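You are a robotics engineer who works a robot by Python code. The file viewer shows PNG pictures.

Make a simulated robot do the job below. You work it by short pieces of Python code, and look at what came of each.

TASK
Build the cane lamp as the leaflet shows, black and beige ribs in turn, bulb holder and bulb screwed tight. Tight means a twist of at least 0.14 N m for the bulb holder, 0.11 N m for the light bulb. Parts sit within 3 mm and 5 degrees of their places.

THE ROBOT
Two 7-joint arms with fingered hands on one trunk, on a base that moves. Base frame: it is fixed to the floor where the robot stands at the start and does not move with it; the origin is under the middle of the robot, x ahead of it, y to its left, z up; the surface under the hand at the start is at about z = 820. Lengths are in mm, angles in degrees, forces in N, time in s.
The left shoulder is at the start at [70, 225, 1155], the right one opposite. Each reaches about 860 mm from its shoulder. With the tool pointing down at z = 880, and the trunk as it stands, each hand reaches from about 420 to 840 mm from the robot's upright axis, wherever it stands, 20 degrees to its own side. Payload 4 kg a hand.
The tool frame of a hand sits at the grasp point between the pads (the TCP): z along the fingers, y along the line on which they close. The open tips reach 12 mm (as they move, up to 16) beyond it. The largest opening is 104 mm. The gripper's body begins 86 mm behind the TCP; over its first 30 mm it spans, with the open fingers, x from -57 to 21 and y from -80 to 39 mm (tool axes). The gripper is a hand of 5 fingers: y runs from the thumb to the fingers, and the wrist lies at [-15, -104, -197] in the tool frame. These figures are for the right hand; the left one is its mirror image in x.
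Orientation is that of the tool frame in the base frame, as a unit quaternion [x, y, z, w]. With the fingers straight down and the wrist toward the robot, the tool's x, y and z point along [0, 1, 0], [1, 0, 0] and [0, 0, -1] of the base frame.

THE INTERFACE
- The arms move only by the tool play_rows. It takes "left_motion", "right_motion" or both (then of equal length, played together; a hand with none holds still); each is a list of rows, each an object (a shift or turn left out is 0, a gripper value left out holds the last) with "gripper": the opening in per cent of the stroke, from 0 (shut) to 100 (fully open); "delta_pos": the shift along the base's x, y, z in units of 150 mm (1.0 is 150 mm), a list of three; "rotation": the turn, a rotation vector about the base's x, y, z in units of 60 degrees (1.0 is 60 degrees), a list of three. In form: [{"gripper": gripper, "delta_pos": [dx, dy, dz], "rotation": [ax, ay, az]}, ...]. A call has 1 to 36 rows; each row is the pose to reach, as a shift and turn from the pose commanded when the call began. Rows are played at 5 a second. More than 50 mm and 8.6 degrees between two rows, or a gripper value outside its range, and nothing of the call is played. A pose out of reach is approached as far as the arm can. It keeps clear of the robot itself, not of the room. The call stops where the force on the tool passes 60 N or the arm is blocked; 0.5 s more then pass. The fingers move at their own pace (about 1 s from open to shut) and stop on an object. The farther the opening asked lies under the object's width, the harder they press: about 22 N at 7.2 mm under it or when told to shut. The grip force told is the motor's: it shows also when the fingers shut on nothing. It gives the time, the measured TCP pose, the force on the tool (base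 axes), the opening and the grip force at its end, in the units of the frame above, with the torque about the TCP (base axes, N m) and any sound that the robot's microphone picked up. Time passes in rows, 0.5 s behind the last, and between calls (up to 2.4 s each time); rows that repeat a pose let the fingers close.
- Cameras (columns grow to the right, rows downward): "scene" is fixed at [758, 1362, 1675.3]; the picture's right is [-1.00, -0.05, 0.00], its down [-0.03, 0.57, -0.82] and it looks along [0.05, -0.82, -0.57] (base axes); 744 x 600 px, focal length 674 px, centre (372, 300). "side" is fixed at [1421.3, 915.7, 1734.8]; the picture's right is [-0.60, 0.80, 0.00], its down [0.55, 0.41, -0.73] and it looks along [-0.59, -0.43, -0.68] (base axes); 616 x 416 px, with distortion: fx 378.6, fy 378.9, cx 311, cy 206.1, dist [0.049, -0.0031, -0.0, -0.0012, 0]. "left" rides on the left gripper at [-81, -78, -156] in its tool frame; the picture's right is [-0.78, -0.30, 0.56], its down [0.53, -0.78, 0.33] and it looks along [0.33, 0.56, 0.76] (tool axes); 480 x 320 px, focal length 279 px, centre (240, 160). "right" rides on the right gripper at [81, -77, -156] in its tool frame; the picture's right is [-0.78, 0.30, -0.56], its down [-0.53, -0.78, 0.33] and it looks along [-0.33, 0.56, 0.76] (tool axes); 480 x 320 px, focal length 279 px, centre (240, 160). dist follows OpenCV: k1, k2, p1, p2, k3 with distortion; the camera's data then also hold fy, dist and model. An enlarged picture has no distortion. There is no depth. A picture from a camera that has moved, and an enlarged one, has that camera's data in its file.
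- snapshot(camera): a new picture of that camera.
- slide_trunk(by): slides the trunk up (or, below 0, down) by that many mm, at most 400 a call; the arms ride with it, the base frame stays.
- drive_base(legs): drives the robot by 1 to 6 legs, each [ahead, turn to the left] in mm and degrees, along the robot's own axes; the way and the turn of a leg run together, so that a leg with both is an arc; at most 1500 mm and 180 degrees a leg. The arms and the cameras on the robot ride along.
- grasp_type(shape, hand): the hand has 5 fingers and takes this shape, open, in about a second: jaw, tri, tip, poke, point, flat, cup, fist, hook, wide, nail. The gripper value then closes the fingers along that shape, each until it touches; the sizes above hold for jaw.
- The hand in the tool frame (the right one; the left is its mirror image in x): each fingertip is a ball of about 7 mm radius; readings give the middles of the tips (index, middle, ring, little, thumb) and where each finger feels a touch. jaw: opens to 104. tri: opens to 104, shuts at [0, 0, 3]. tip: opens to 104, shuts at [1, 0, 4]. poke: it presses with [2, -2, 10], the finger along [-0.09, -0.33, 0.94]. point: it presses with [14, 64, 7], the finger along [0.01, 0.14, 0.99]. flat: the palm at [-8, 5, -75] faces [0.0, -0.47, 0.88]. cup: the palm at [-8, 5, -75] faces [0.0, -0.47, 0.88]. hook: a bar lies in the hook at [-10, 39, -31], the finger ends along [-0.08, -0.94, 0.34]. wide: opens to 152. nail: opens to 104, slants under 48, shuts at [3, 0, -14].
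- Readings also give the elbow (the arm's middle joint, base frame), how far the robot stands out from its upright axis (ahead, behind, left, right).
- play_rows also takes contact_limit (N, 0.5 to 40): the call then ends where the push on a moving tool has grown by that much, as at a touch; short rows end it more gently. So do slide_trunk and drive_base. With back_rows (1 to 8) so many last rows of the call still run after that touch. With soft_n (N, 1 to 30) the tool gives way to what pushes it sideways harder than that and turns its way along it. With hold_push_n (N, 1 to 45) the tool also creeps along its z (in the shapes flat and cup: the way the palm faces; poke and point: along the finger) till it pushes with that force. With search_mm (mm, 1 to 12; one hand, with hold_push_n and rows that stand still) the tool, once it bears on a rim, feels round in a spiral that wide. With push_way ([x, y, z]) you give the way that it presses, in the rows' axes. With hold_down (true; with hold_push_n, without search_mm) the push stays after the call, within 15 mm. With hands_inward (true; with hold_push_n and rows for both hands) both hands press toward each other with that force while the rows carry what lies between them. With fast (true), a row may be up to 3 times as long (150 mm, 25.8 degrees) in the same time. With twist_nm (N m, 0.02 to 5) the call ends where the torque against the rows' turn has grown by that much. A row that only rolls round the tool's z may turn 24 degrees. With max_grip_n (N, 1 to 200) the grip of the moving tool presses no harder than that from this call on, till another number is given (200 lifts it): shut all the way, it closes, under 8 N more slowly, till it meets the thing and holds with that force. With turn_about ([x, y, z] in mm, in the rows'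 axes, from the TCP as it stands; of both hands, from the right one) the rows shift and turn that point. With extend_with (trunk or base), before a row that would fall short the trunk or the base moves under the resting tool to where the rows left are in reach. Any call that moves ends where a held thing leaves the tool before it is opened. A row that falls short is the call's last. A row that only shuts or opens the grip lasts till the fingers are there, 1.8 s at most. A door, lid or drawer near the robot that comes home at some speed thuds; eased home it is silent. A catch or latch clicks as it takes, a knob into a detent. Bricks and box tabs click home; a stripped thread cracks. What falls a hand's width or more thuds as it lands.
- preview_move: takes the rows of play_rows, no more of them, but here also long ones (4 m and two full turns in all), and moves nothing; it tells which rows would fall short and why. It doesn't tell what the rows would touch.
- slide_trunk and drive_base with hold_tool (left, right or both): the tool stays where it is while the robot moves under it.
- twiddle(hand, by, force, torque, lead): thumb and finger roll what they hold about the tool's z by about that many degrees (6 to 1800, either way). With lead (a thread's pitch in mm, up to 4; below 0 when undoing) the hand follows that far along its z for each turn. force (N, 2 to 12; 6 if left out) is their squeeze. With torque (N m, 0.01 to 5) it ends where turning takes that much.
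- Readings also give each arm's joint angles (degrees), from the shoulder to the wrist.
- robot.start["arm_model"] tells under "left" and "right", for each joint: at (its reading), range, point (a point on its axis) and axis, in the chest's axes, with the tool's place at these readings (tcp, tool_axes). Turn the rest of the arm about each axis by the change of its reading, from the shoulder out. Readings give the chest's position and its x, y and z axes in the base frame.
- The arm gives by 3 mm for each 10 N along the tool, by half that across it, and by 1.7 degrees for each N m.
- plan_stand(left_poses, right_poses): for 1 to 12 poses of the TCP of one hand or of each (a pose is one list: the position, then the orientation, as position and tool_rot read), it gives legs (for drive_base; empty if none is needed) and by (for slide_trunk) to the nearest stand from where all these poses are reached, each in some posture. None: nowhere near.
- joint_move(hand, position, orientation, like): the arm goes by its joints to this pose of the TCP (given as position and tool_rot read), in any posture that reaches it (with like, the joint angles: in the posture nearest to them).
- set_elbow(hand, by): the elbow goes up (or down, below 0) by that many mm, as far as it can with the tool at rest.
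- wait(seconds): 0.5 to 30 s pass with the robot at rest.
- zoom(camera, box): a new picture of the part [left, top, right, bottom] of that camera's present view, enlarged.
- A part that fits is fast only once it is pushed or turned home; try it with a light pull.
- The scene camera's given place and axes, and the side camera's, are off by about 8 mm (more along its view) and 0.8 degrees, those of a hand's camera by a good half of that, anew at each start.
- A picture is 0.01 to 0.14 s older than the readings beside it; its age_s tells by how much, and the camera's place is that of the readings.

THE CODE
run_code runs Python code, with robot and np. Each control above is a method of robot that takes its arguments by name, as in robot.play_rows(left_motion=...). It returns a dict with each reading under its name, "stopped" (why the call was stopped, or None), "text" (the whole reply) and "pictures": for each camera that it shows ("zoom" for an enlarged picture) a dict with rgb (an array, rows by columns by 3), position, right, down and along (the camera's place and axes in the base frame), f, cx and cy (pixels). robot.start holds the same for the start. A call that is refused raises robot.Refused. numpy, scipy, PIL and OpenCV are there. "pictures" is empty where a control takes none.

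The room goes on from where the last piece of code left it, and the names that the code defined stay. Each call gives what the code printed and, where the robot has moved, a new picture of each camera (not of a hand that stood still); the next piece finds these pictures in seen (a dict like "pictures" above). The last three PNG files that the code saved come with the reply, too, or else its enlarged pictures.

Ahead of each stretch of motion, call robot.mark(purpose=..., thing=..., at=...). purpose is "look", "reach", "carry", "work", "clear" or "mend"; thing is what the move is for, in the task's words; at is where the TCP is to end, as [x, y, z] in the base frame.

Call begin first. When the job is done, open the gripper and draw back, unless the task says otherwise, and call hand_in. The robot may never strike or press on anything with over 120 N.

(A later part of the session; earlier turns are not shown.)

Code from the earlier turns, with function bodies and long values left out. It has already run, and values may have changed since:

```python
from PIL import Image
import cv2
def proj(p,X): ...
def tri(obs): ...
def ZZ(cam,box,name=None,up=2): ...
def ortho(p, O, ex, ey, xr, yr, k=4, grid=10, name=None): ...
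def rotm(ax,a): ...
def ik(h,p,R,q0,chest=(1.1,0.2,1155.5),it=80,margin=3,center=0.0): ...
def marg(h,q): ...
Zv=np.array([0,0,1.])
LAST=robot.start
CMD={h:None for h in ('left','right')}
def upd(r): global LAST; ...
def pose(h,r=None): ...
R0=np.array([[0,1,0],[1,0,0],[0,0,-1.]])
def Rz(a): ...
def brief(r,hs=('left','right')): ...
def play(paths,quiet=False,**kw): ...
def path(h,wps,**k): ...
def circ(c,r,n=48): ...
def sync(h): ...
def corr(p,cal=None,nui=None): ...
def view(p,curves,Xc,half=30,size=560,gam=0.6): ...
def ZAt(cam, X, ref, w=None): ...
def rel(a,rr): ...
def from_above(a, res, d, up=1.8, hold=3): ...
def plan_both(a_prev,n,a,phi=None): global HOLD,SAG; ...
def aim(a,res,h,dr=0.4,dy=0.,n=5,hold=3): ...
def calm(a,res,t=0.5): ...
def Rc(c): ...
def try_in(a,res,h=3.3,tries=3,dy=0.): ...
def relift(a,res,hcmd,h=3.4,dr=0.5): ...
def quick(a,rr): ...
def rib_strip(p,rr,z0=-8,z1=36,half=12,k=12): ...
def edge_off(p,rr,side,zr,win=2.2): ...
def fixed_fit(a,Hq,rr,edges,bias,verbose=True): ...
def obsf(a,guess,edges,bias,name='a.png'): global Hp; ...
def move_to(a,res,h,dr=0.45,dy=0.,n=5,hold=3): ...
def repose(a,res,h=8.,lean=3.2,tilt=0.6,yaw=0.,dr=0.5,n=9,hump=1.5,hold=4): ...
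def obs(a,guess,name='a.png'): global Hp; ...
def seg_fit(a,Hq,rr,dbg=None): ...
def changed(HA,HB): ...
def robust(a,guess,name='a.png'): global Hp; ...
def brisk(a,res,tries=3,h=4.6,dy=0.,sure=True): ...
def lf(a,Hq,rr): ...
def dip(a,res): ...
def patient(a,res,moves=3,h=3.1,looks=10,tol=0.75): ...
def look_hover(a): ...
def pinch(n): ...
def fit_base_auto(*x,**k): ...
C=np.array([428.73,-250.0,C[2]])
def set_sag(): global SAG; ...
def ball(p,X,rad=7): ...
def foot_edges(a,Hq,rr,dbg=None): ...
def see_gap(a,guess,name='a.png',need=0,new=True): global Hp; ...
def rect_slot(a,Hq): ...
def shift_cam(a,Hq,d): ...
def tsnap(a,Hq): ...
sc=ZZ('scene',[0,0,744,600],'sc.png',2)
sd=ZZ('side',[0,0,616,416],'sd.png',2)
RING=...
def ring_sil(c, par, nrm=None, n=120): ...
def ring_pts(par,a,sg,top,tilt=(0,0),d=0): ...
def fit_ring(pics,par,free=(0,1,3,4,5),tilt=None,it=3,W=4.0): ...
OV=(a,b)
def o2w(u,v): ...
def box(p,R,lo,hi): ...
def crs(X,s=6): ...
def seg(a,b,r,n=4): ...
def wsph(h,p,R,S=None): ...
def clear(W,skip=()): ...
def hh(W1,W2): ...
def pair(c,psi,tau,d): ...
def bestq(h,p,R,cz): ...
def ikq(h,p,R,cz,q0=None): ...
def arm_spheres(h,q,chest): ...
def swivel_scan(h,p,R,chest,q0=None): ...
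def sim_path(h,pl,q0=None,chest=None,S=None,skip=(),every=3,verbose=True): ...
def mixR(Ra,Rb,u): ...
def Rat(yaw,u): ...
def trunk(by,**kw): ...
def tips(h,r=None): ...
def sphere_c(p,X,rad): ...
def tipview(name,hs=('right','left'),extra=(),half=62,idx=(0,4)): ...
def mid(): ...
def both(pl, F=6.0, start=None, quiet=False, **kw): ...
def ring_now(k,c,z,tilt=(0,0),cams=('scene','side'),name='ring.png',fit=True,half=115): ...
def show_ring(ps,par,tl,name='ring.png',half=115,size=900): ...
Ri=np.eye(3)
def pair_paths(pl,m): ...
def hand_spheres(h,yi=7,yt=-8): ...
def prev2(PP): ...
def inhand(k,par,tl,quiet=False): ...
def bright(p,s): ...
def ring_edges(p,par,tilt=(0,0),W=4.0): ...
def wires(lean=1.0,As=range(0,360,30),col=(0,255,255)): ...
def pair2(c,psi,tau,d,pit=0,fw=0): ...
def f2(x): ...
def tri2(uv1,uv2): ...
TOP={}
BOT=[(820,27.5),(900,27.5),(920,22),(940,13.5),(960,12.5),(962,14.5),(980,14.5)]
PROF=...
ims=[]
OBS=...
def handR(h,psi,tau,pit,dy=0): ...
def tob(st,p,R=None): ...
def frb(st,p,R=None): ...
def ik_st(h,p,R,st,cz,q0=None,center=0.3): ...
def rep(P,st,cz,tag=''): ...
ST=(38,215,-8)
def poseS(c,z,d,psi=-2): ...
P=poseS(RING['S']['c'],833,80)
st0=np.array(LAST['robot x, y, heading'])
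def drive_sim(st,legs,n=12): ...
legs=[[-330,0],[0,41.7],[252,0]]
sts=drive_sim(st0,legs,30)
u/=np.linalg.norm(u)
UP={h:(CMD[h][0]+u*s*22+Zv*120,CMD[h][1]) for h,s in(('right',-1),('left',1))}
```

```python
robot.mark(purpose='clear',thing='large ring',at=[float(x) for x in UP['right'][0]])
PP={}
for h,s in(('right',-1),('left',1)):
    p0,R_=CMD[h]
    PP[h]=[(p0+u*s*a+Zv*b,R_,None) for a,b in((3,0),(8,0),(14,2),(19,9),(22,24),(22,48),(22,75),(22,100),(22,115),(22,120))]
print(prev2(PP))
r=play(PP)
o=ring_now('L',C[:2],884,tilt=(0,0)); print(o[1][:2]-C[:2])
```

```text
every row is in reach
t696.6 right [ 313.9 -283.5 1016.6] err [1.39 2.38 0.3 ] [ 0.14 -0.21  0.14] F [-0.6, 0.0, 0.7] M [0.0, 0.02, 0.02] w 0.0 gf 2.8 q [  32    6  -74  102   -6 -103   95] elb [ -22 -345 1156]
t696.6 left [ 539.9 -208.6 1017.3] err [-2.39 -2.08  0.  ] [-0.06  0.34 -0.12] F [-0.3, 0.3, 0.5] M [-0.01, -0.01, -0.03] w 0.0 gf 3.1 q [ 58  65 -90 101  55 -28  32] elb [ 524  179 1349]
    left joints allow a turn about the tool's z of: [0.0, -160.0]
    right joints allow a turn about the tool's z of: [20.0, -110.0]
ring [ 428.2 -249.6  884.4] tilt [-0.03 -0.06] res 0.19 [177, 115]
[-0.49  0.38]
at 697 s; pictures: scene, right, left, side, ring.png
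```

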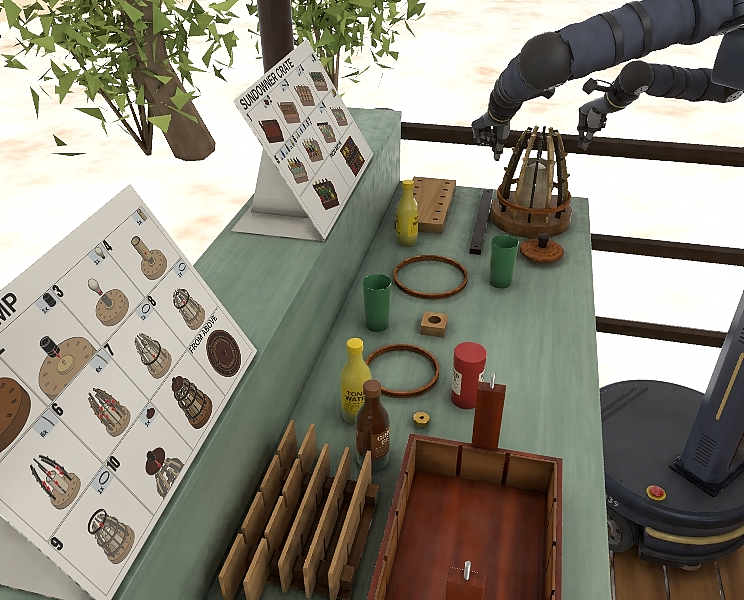

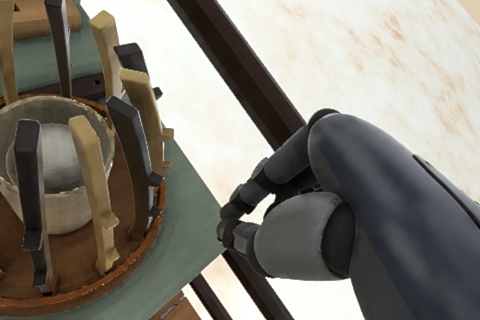

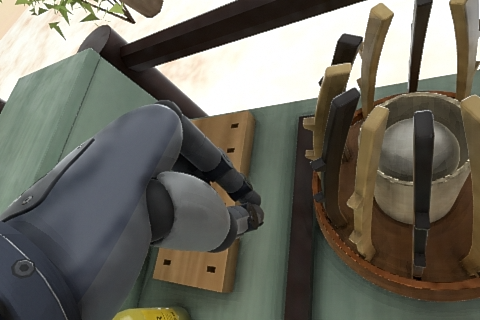

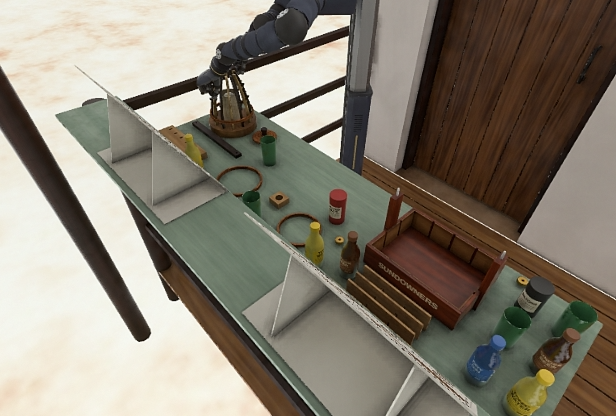

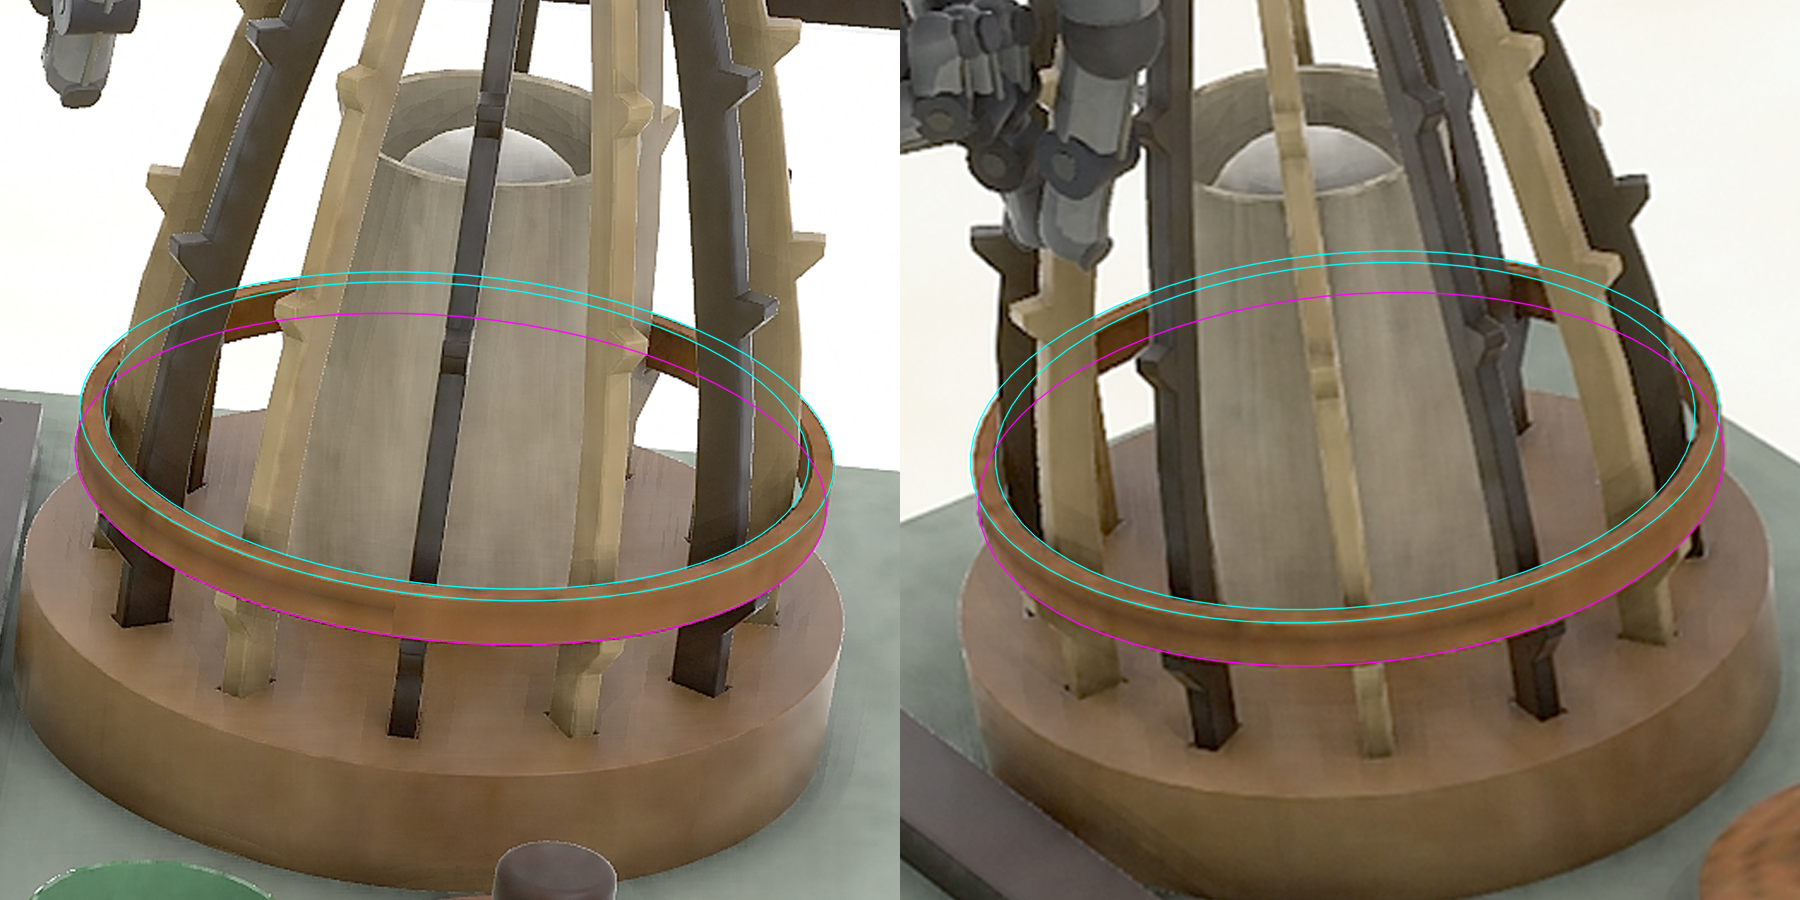

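```python
a=ZZ('scene',[0,0,744,600]); b=ZZ('side',[0,0,616,416])
ims=[]
for p in(a,b):
    im=ortho(p,[0,0,0],[0,-1,0],[1,0,0],(-900,400),(-900,500),k=0.6,grid=100)
    for s in(sts[0],sts[29],sts[-1]): cv2.circle(im,(int((900-s[1])*0.6),int((500-s[0])*0.6)),int(270*0.6),(255,0,0),1)
    ims.append(im)
Image.fromarray(np.hstack(ims)).save('floor.png')
```

```text
at 697 s; pictures: floor.png
```

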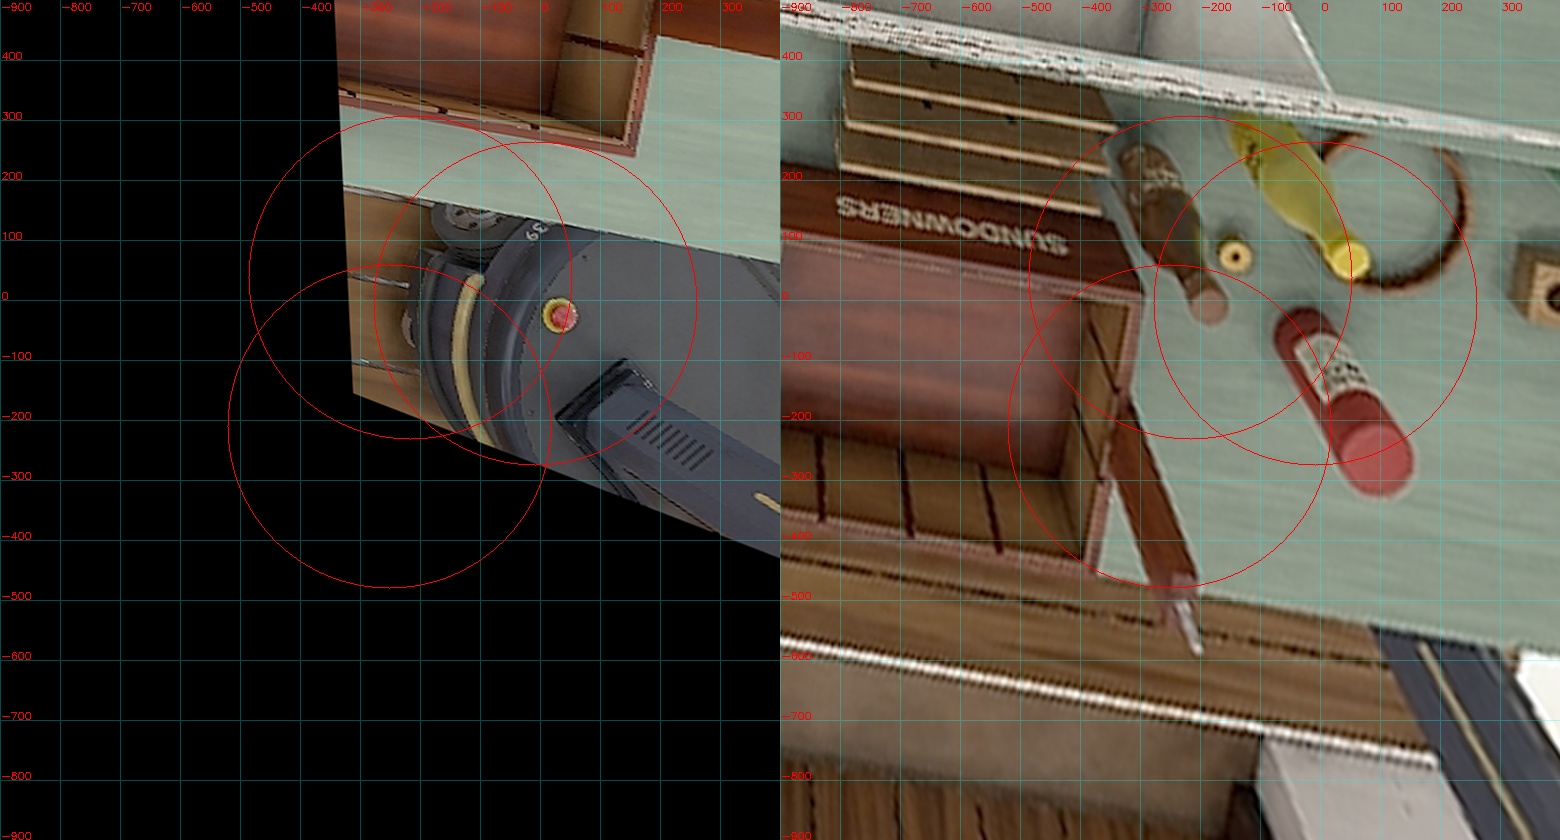

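```python
PSI_M=-18; TM=8
robot.mark(purpose='reach',thing='middle ring',at=[float(x) for x in pair([*RING['M']['c'],833],PSI_M,TM,94)['right'][0]])
r=upd(robot.drive_base(legs=[[-330,0],[0,41.7],[250,0]])); sync('left'); sync('right'); brief(r)
print(r['robot x, y, heading'],r['chest position'])
tipview('tips.png',half=45)
```

```text
t702.3 left [ 572.4  420.3 1017.7] err [0. 0. 0.] [0. 0. 0.] F [-0.4, -0.2, 0.8] M [0.01, -0.01, -0.01] w 0.0 gf 3.4 q [ 58  65 -90 101  55 -28  31] elb [ 306  698 1351]
t702.3 right [ 453.9  213.4 1017.7] err [0. 0. 0.] [0. 0. 0.] F [-1.3, 0.7, 1.0] M [0.01, 0.0, 0.03] w 0.0 gf 3.1 q [  32    6  -74  102   -6 -103   95] elb [ 248  -54 1157]
[34.2, 217.0, -7.7] [30.1, 216.7, 1434.0]
right [[459.5, 213.3, 1014.0], [449.3, 215.0, 1014.9]]
left [[575.9, 416.3, 1014.0], [567.4, 424.2, 1014.6]]
at 702 s; pictures: scene, right, left, side, tips.png
```

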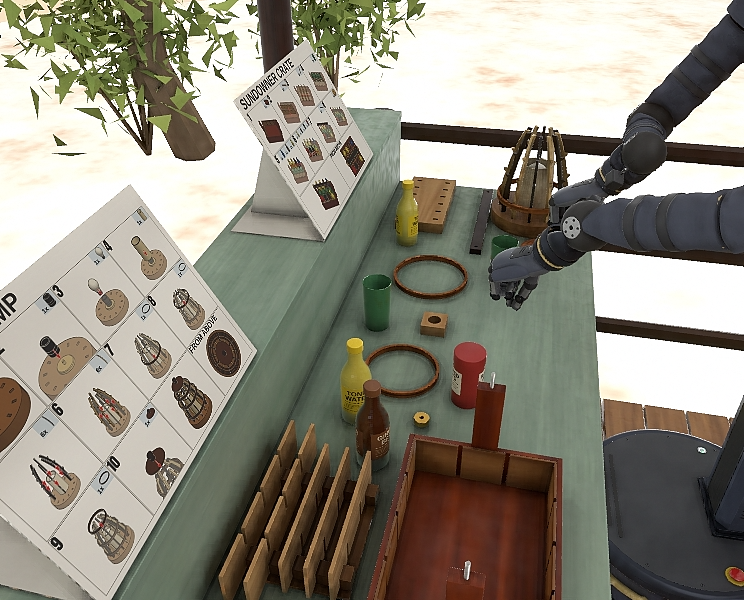

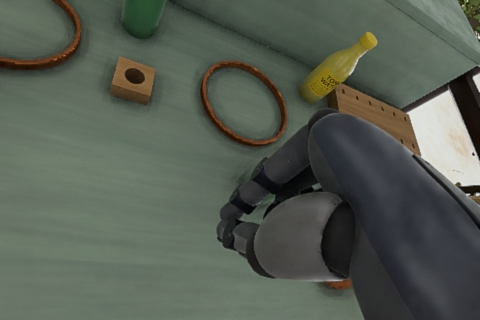

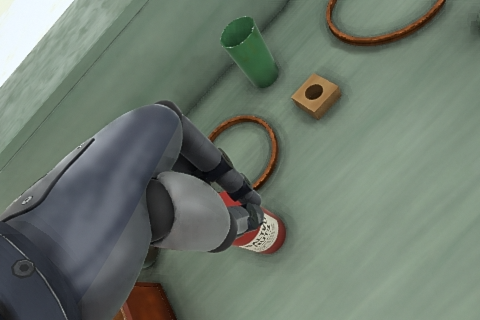

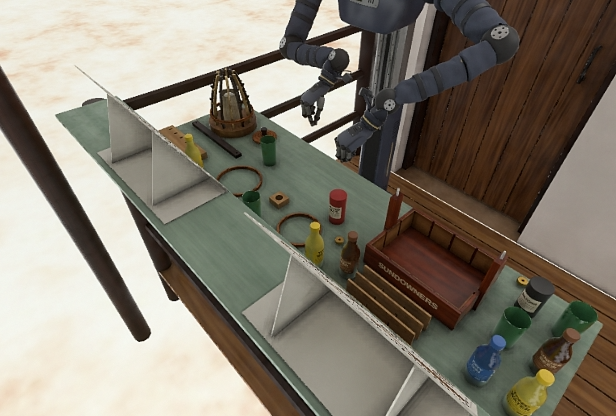

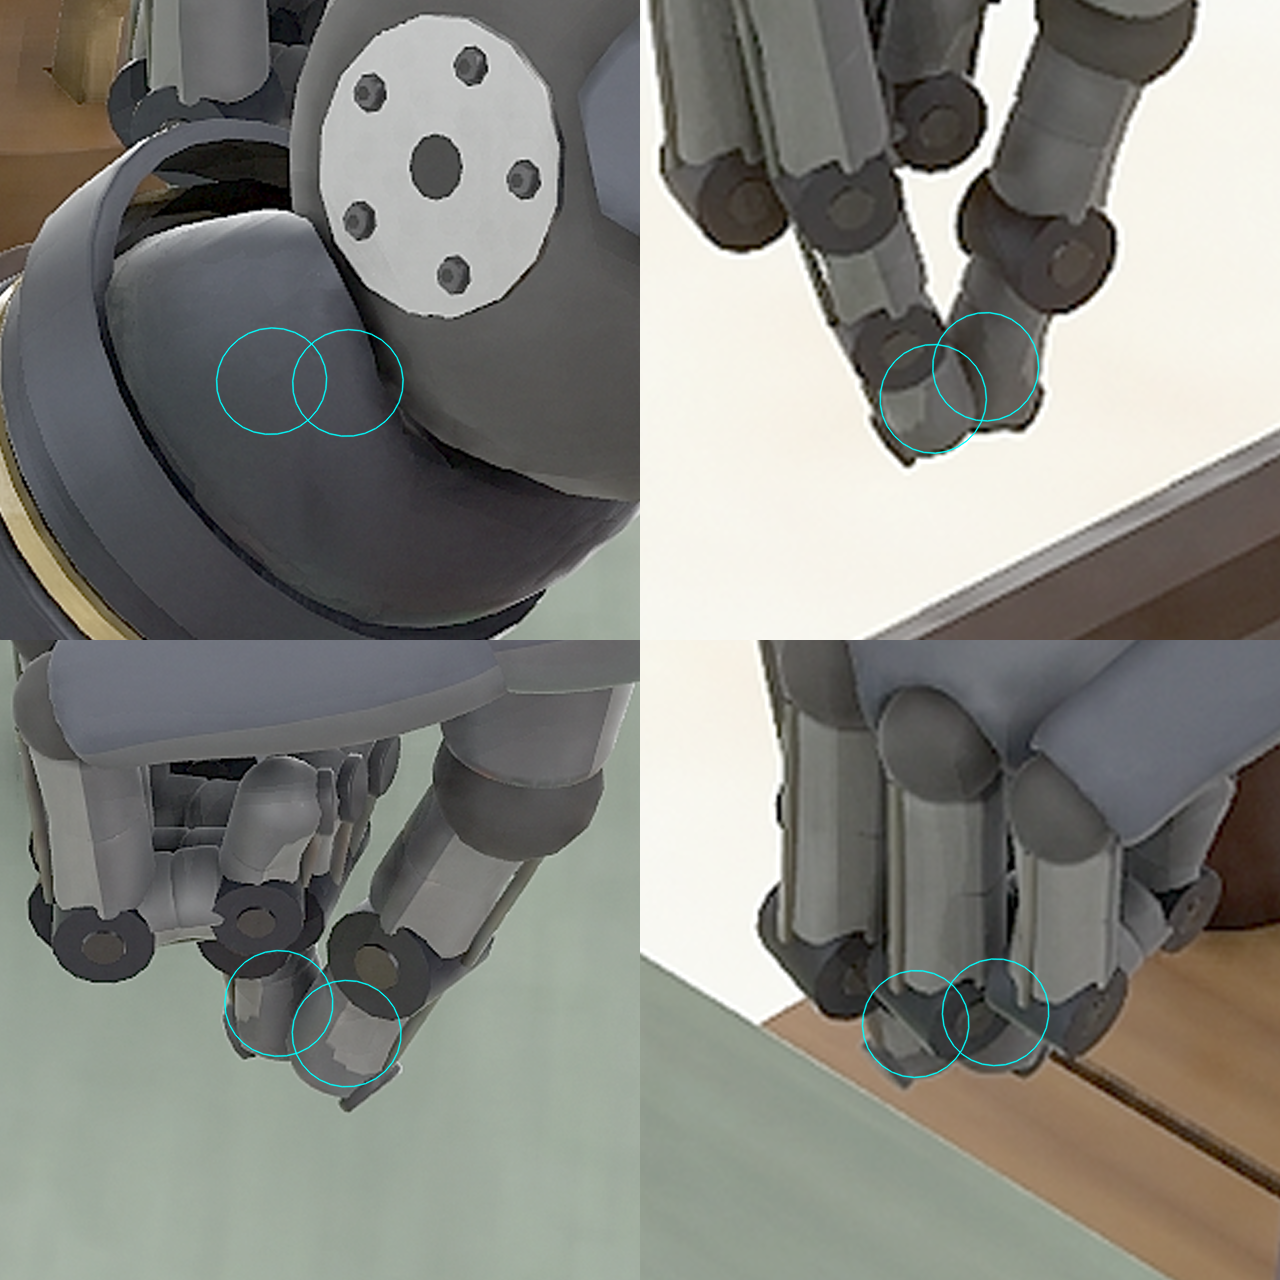

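```python
def stand(): 
    c=np.array(LAST['chest position']); ax=np.array(LAST['chest axes'])
    return (c[0],c[1],np.degrees(np.arctan2(ax[0][1],ax[0][0])))
def sim2(PP,dz=0,every=4):
    st=stand(); cz=LAST['chest position'][2]; out={}
    for h,pl in PP.items():
        q=np.array(LAST[h+'_joint angles'],float); ca=[];chd=[];mg=[];es=[]
        for p,R,g in pl:
            q,e,W=ik_st(h,p,R,st,cz,q,0.02); ca.append(clear(W)); chd.append(clear(np.vstack([wsph(h,p,R),[*(p+R@[0,0,4]),9]]))); mg.append(marg(h,q)); es.append(e)
        W[:,2]+=dz; Wh=wsph(h,p+Zv*dz,R)
        print(h,'arm',f2(min(ca)),'hand',f2(min(chd)),'margin %.0f err %.0f'%(min(mg),max(es)),q.round().astype(int),'| after trunk: arm',f2(clear(W)),'hand',f2(clear(Wh)))
    if len(PP)==2: print('hh',min(hh(wsph('right',*a[:2]),wsph('left',*b[:2])) for a,b in zip(PP['right'],PP['left'])))
def arms_now(dz=0):
    st=stand(); cz=LAST['chest position'][2]+dz
    for h in('right','left'):
        W=arm_spheres(h,LAST[h+'_joint angles'],(0,0,cz)); W[:,:3]=frb(st,W[:,:3]); p,R=pose(h)
        print(h,'dz',dz,'arm',f2(clear(W)),'hand',f2(clear(wsph(h,p+Zv*dz,R))))
print(stand())
PL=pair2([*RING['M']['c'],841+125],PSI_M,TM,99,0,-1)
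PM=pair2([*(RING['M']['c']+[-35,45]),1005],PSI_M-2,TM,103)
PP={h:path(h,[PM[h],PL[h]],n=13) for h in PL}
t=prev2(PP); print(t); sim2(PP,-125)
if t.startswith('every'):
    r=play(PP); arms_now(-125)
```

```text
(np.float64(30.1), np.float64(216.7), np.float64(-7.718457582989429))
every row is in reach
right arm 111.9 lamp  hand  54.8 yb1_4 margin 13 err 0 [ 44  24 -57  66  24 -51  56] | after trunk: arm  37.6 lamp  hand  40.2 yb1_0
left arm 187.7 post  hand  70.7 cup2  margin 27 err 0 [ 57   4 -72  37  46 -36  33] | after trunk: arm 136.2 cup2  hand  22.4 cup2 
hh 32.2
t705.3 right [671.2 -43.7 965.8] err [ 4.14  0.15 -0.2 ] [ 0.04 -0.05 -0.03] F [0.0, 0.4, 0.3] M [-0.01, 0.01, 0.04] w 0.0 gf 3.4 q [ 45  25 -60  66  25 -50  58] elb [ 279 -169 1226]
t705.3 left [730.1 143.2 965.1] err [ 1.86 -1.26 -0.9 ] [ 0.01  0.37 -0.05] F [-0.6, -0.1, 0.2] M [-0.02, -0.02, 0.02] w 0.0 gf 3.1 q [ 60   5 -82  38  52 -34  37] elb [ 419  398 1274]
    left joints allow a turn about the tool's z of: [10.0, -40.0]
    right joints allow a turn about the tool's z of: [70.0, -30.0]
right dz -125 arm  37.4 lamp  hand  36.3 yb1_0
left dz -125 arm 133.3 cup2  hand  21.4 cup2
at 705 s; pictures: scene, right, left, side
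```

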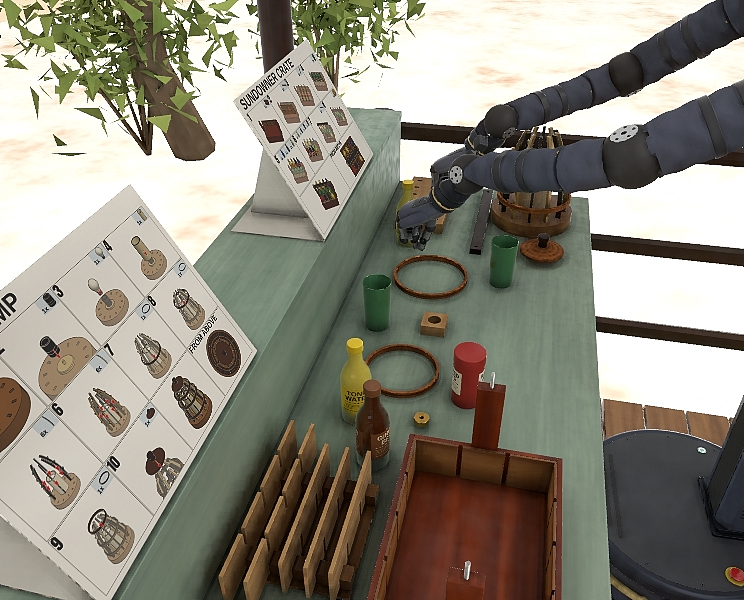

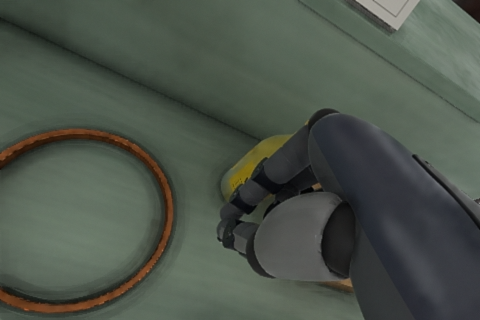

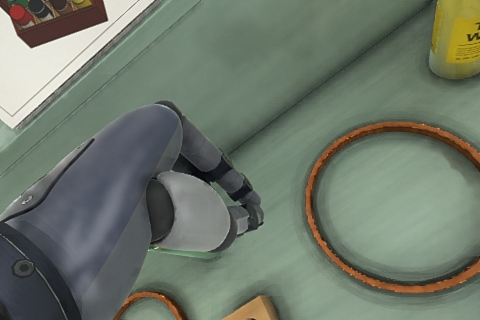

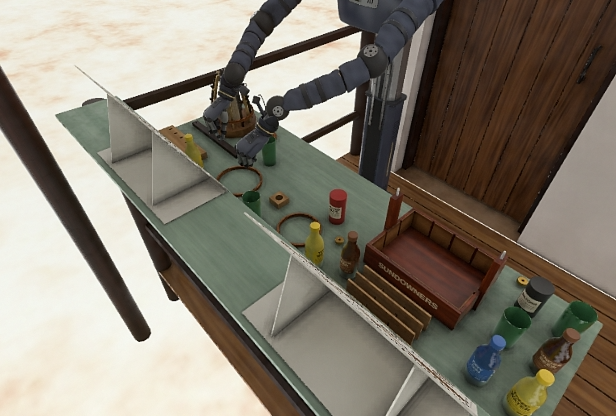

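```python
sync('left'); sync('right')
r=trunk(-121); sync('left'); sync('right')
tipview('tips.png',half=45); arms_now()
for h in('right','left'):
    T=tips(h)[[0,4]]; print(h,((T[:,:2]-RING['M']['c'])@Rz(PSI_M)[:2,:2]).round(1).tolist())
```

```text
t707.3 left [730.7 143.4 845.5] err [0.6 0.2 1.4] [ 0.07 -0.09  0.  ] F [-0.1, -0.7, 0.6] M [-0.01, 0.01, 0.0] w 0.0 gf 3.0 q [ 61   5 -84  38  53 -34  38] elb [ 422  397 1154]
t707.3 right [670.4 -44.8 844.7] err [-0.8 -1.1 -0.1] [ 0.    0.01 -0.16] F [-0.1, -0.7, 0.3] M [0.01, 0.0, 0.03] w 0.0 gf 2.5 q [ 46  25 -62  66  26 -50  59] elb [ 283 -172 1108]
chest 1433.9 -> [35.2, 215.8, 1313.1]
right [[675.9, -43.6, 841.1], [665.6, -44.1, 841.9]]
left [[734.9, 140.1, 841.8], [724.9, 146.1, 842.4]]
right dz 0 arm  38.6 lamp  hand  36.9 yb1_0
left dz 0 arm 135.4 cup2  hand  21.0 cup2 
right [[7.4, -96.1], [-2.3, -99.7]]
left [[6.6, 96.9], [-4.6, 99.5]]
at 707 s; pictures: scene, right, left, side, tips.png
```

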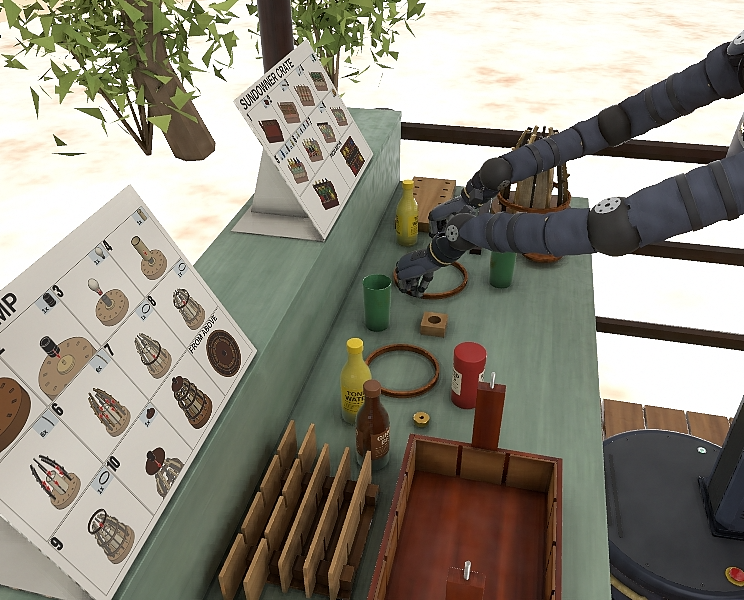

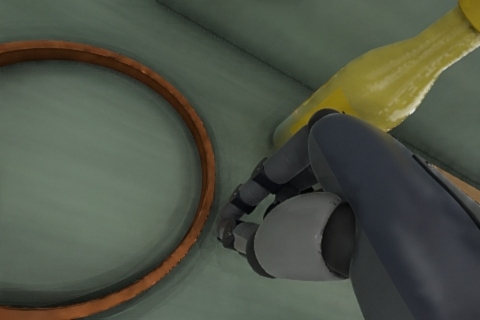

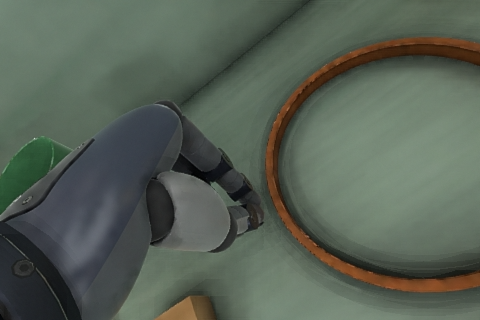

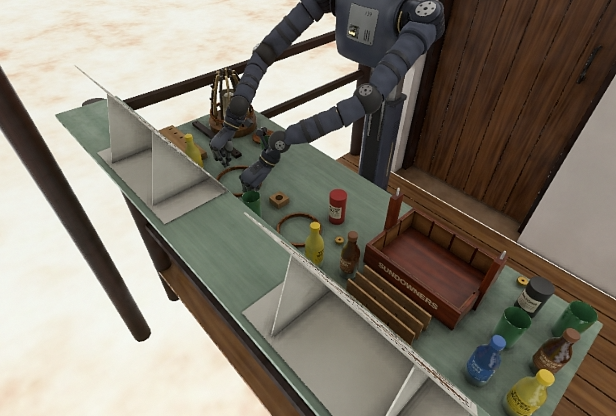

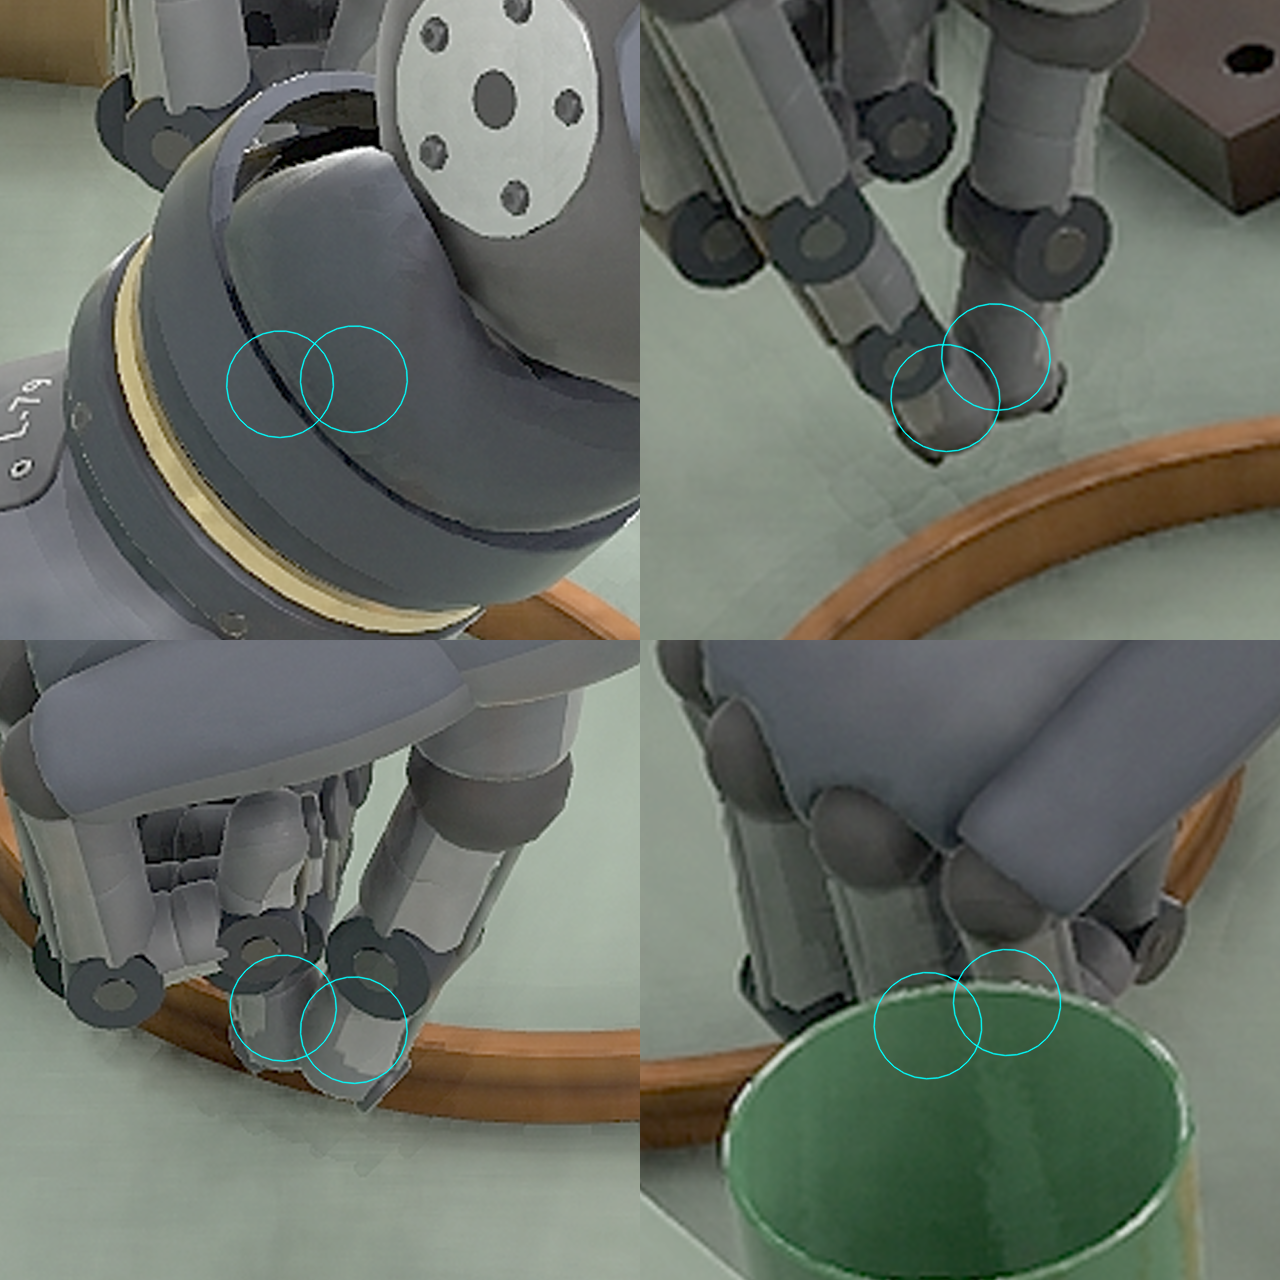

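```python
u=Rz(PSI_M)@[0,1,0]; f=Rz(PSI_M)@[1,0,0]
tg={'right':CMD['right'][0]+u*1.6-f*4.6-Zv*12.0,'left':CMD['left'][0]-u*2.2-f*4.0-Zv*12.2}
r=play({h:path(h,[(tg[h],CMD[h][1])],n=4) for h in tg},contact_limit=3.0)
tipview('tips.png',half=40)
for h in('right','left'):
    T=tips(h)[[0,4]]; print(h,((T[:,:2]-RING['M']['c'])@Rz(PSI_M)[:2,:2]).round(1).tolist())
ring_edges_new=ring_edges
H2=inhand('M',np.array([*RING['M']['c'],819.8,85.2,79.1,12]),np.zeros(2))
```

```text
t708.6 right [667.4 -41.5 831.3] err [ 0.88  0.36 -1.4 ] [-0.  0. -0.] F [-0.2, 0.5, 0.8] M [0.02, 0.02, -0.04] w 0.0 gf 3.3 q [ 45  25 -62  65  24 -48  60] elb [ 277 -167 1105]
t708.6 left [726.5 143.5 832.2] err [ 0.28  0.96 -1.1 ] [-0.  0.  0.] F [0.4, 0.6, 1.0] M [0.0, -0.04, 0.03] w 0.0 gf 3.2 q [ 60   4 -84  36  53 -32  38] elb [ 420  392 1148]
    left joints allow a turn about the tool's z of: [0.0, -40.0]
    right joints allow a turn about the tool's z of: [70.0, -30.0]
right [[672.9, -40.3, 827.7], [662.6, -40.8, 828.5]]
left [[730.7, 140.2, 828.5], [720.7, 146.2, 829.1]]
right [[3.5, -93.8], [-6.2, -97.5]]
left [[2.6, 95.7], [-8.7, 98.3]]
right ring [698.4  50.9 818.8] [ 0.05 -0.36] res 0.07 [213] edge x 10.52 z 2.91 slope -0.41
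left ring [698.6  50.7 820.7] [0.12 0.14] res 0.08 [247] edge x -10.57 z 1.37 slope -0.25
at 709 s; pictures: scene, right, left, side, tips.png
```

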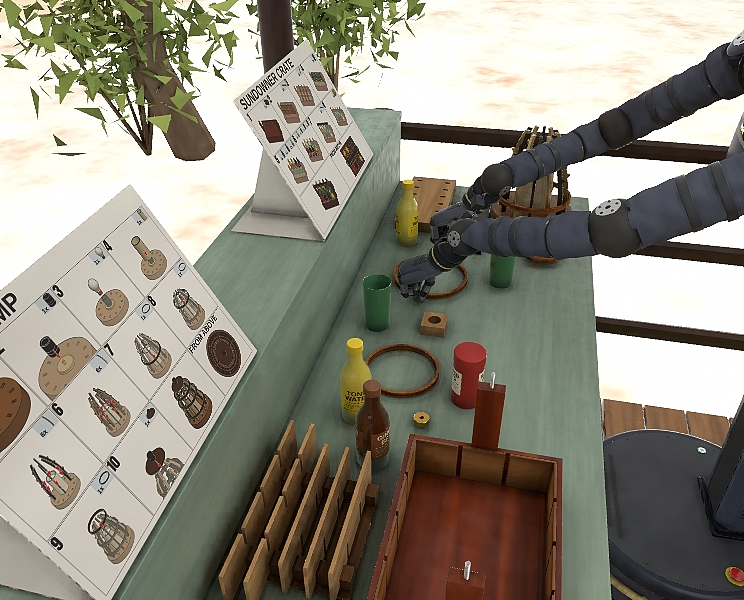

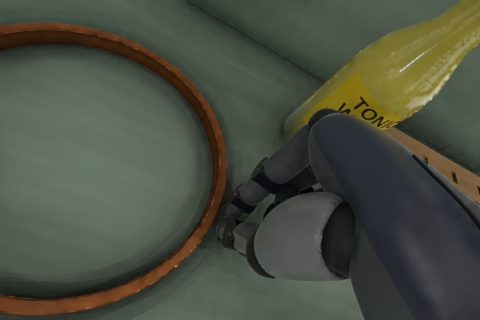

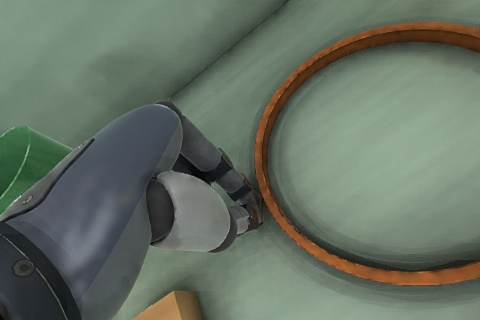

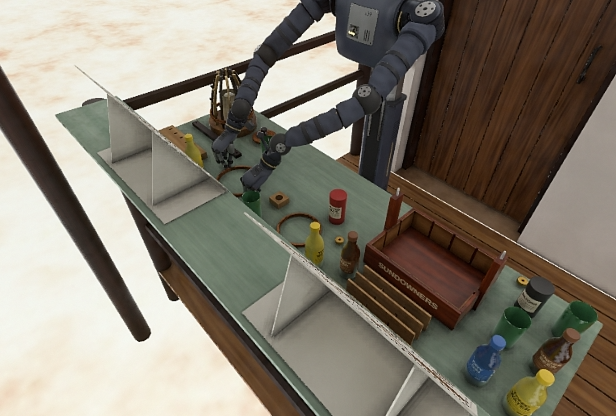

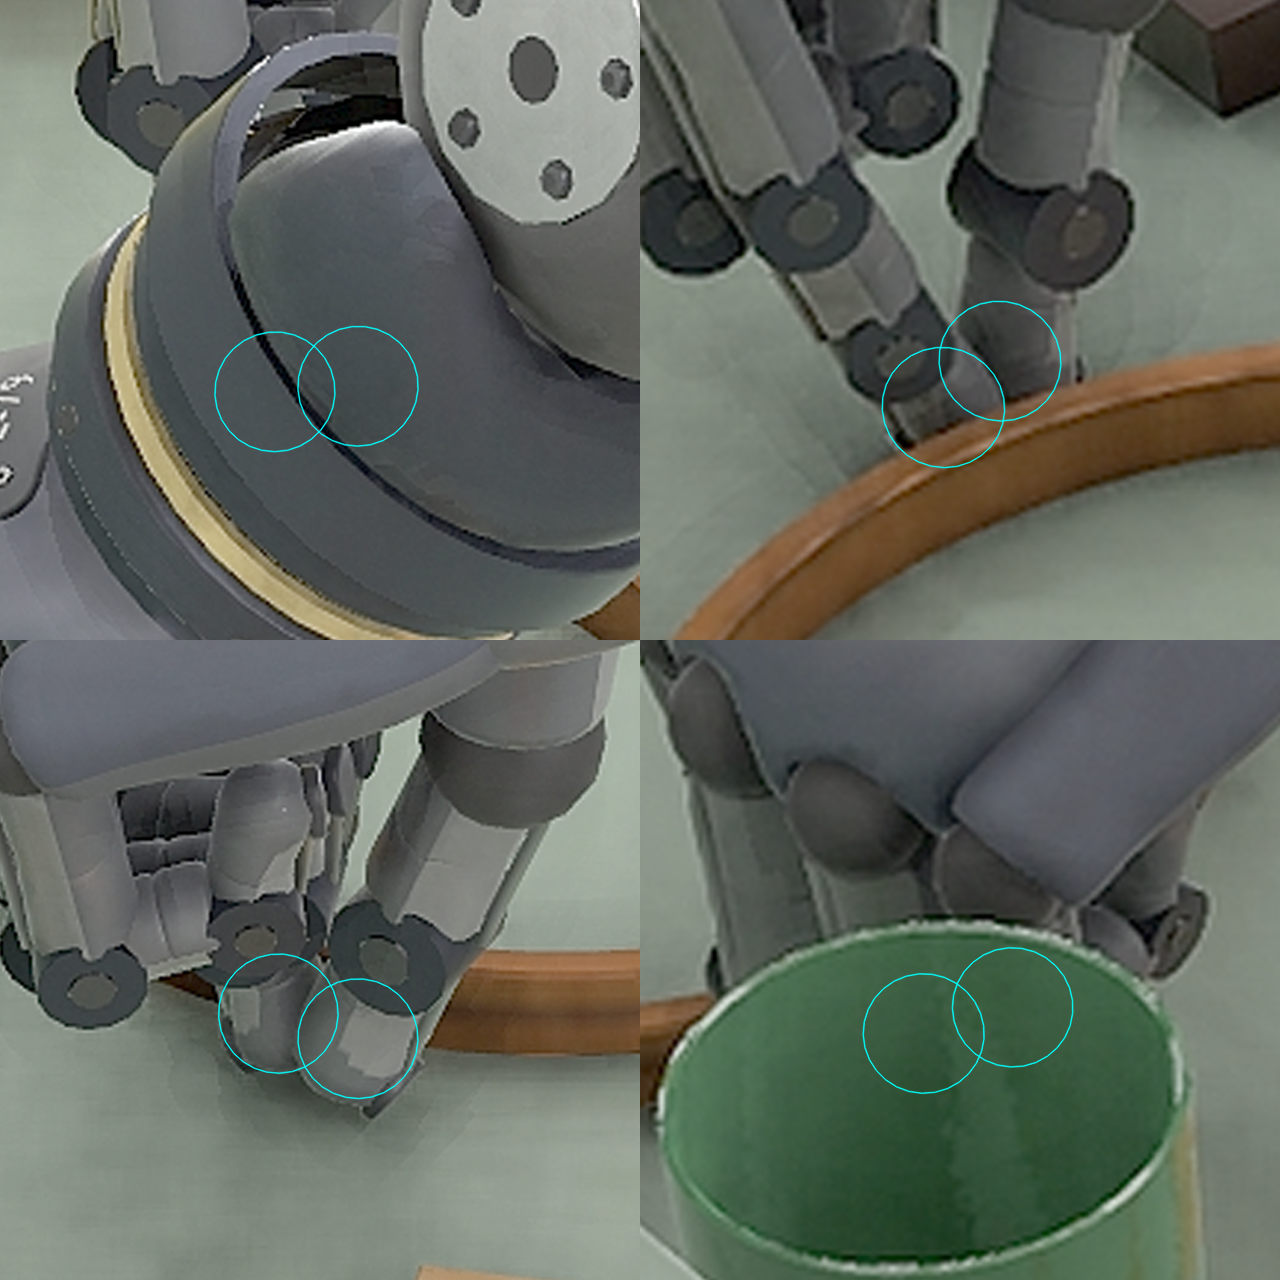

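```python
sync('left'); sync('right'); m=mid()
r=both([(m-Zv*0.3,Ri)]*8,8.0)
o=ring_now('M',RING['M']['c'],819.8); H2=inhand('M',o[1],o[2])
Fs=[abs(np.dot(r[h+'_wrist_force'],u)) for h in('right','left')]; print(Fs)
if min(Fs)>5.5:
    robot.mark(purpose='carry',thing='middle ring',at=[float(x) for x in pair([C[0],C[1],971],-54,TM,90.5)['right'][0]])
    m=mid(); r=both([(m+Zv*z,Ri) for z in(1,3,7,13,19,25,29,30)],7.5)
    o=ring_now('M',o[1][:2],mid()[2]-13); H2=inhand('M',o[1],o[2])
```

```text
t710.3 left [723.4 138.8 831.4] err [0. 0. 0.] [0. 0. 0.] F [1.6, 8.5, 0.9] M [0.03, 0.02, 0.08] w 0.0 gf 3.4 q [ 60   3 -85  36  52 -33  39] elb [ 419  388 1150]
t710.3 right [669.1 -37.3 832.1] err [0. 0. 0.] [0. 0. 0.] F [-2.9, -6.9, 1.4] M [-0.01, 0.03, -0.01] w 0.0 gf 3.2 q [ 45  24 -62  64  23 -49  60] elb [ 284 -161 1103]
    left_mean force: [1.48, 5.81, 0.95]
    left_touch: [[-4.7, 3.2, 4.1], -, -, -, -]
    right_mean force: [-2.03, -5.85, 1.17]
    left joints allow a turn about the tool's z of: [0.0, -40.0]
    right joints allow a turn about the tool's z of: [70.0, -30.0]
mid [696.2  50.8 831.8] half gap 92.1
right [1.1, 5.5, 4.3] [-1.2, -4.8, 2.7]
left [-1.3, 5.0, 3.9] [1.2, -6.3, 3.0]
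ring [699.   49.8 819.5] tilt [-0.08  0.05] res 0.11 [173, 89]
right ring [697.7  50.1 818.5] [ 0.08 -0.45] res 0.05 [212] edge x 5.42 z 1.98 slope -0.34
left ring [698.6  50.9 820.5] [0.11 0.17] res 0.07 [244] edge x -5.43 z 0.41 slope -0.38
[np.float64(7.458439246123907), np.float64(8.57840757950872)]
t712.3 left [726.3 138.  861.3] err [0. 0. 0.] [0. 0. 0.] F [2.9, 6.8, 0.4] M [0.01, -0.01, 0.06] w 0.0 gf 2.9 q [ 62   7 -84  44  49 -38  43] elb [ 425  407 1160]
t712.3 right [669.7 -35.3 859.4] err [0. 0. 0.] [0. 0. 0.] F [-2.6, -7.4, -0.4] M [-0.05, -0.03, -0.06] w 0.0 gf 2.9 q [ 46  26 -61  69  25 -54  60] elb [ 280 -172 1109]
    left_touch: [[-4.9, 3.8, 3.1], -, -, -, -]
    left joints allow a turn about the tool's z of: [10.0, -50.0]
    right joints allow a turn about the tool's z of: [80.0, -40.0]
mid [698.   51.4 860.4] half gap 91.2
right [1.1, 5.5, 4.3] [-1.2, -4.8, 2.7]
left [-1.3, 5.0, 3.9] [1.2, -6.3, 3.0]
ring [699.   50.2 847.9] tilt [ 0.14 -0.18] res 0.16 [214, 183]
right ring [699.1  50.8 847.4] [ 0.16 -0.8 ] res 0.14 [222] edge x 5.36 z 2.16 slope -0.84
left ring [699.1  51.4 848.6] [ 0.2  -0.44] res 0.16 [249] edge x -5.15 z 0.99 slope -0.70
at 712 s; pictures: scene, right, left, side, ring.png
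```

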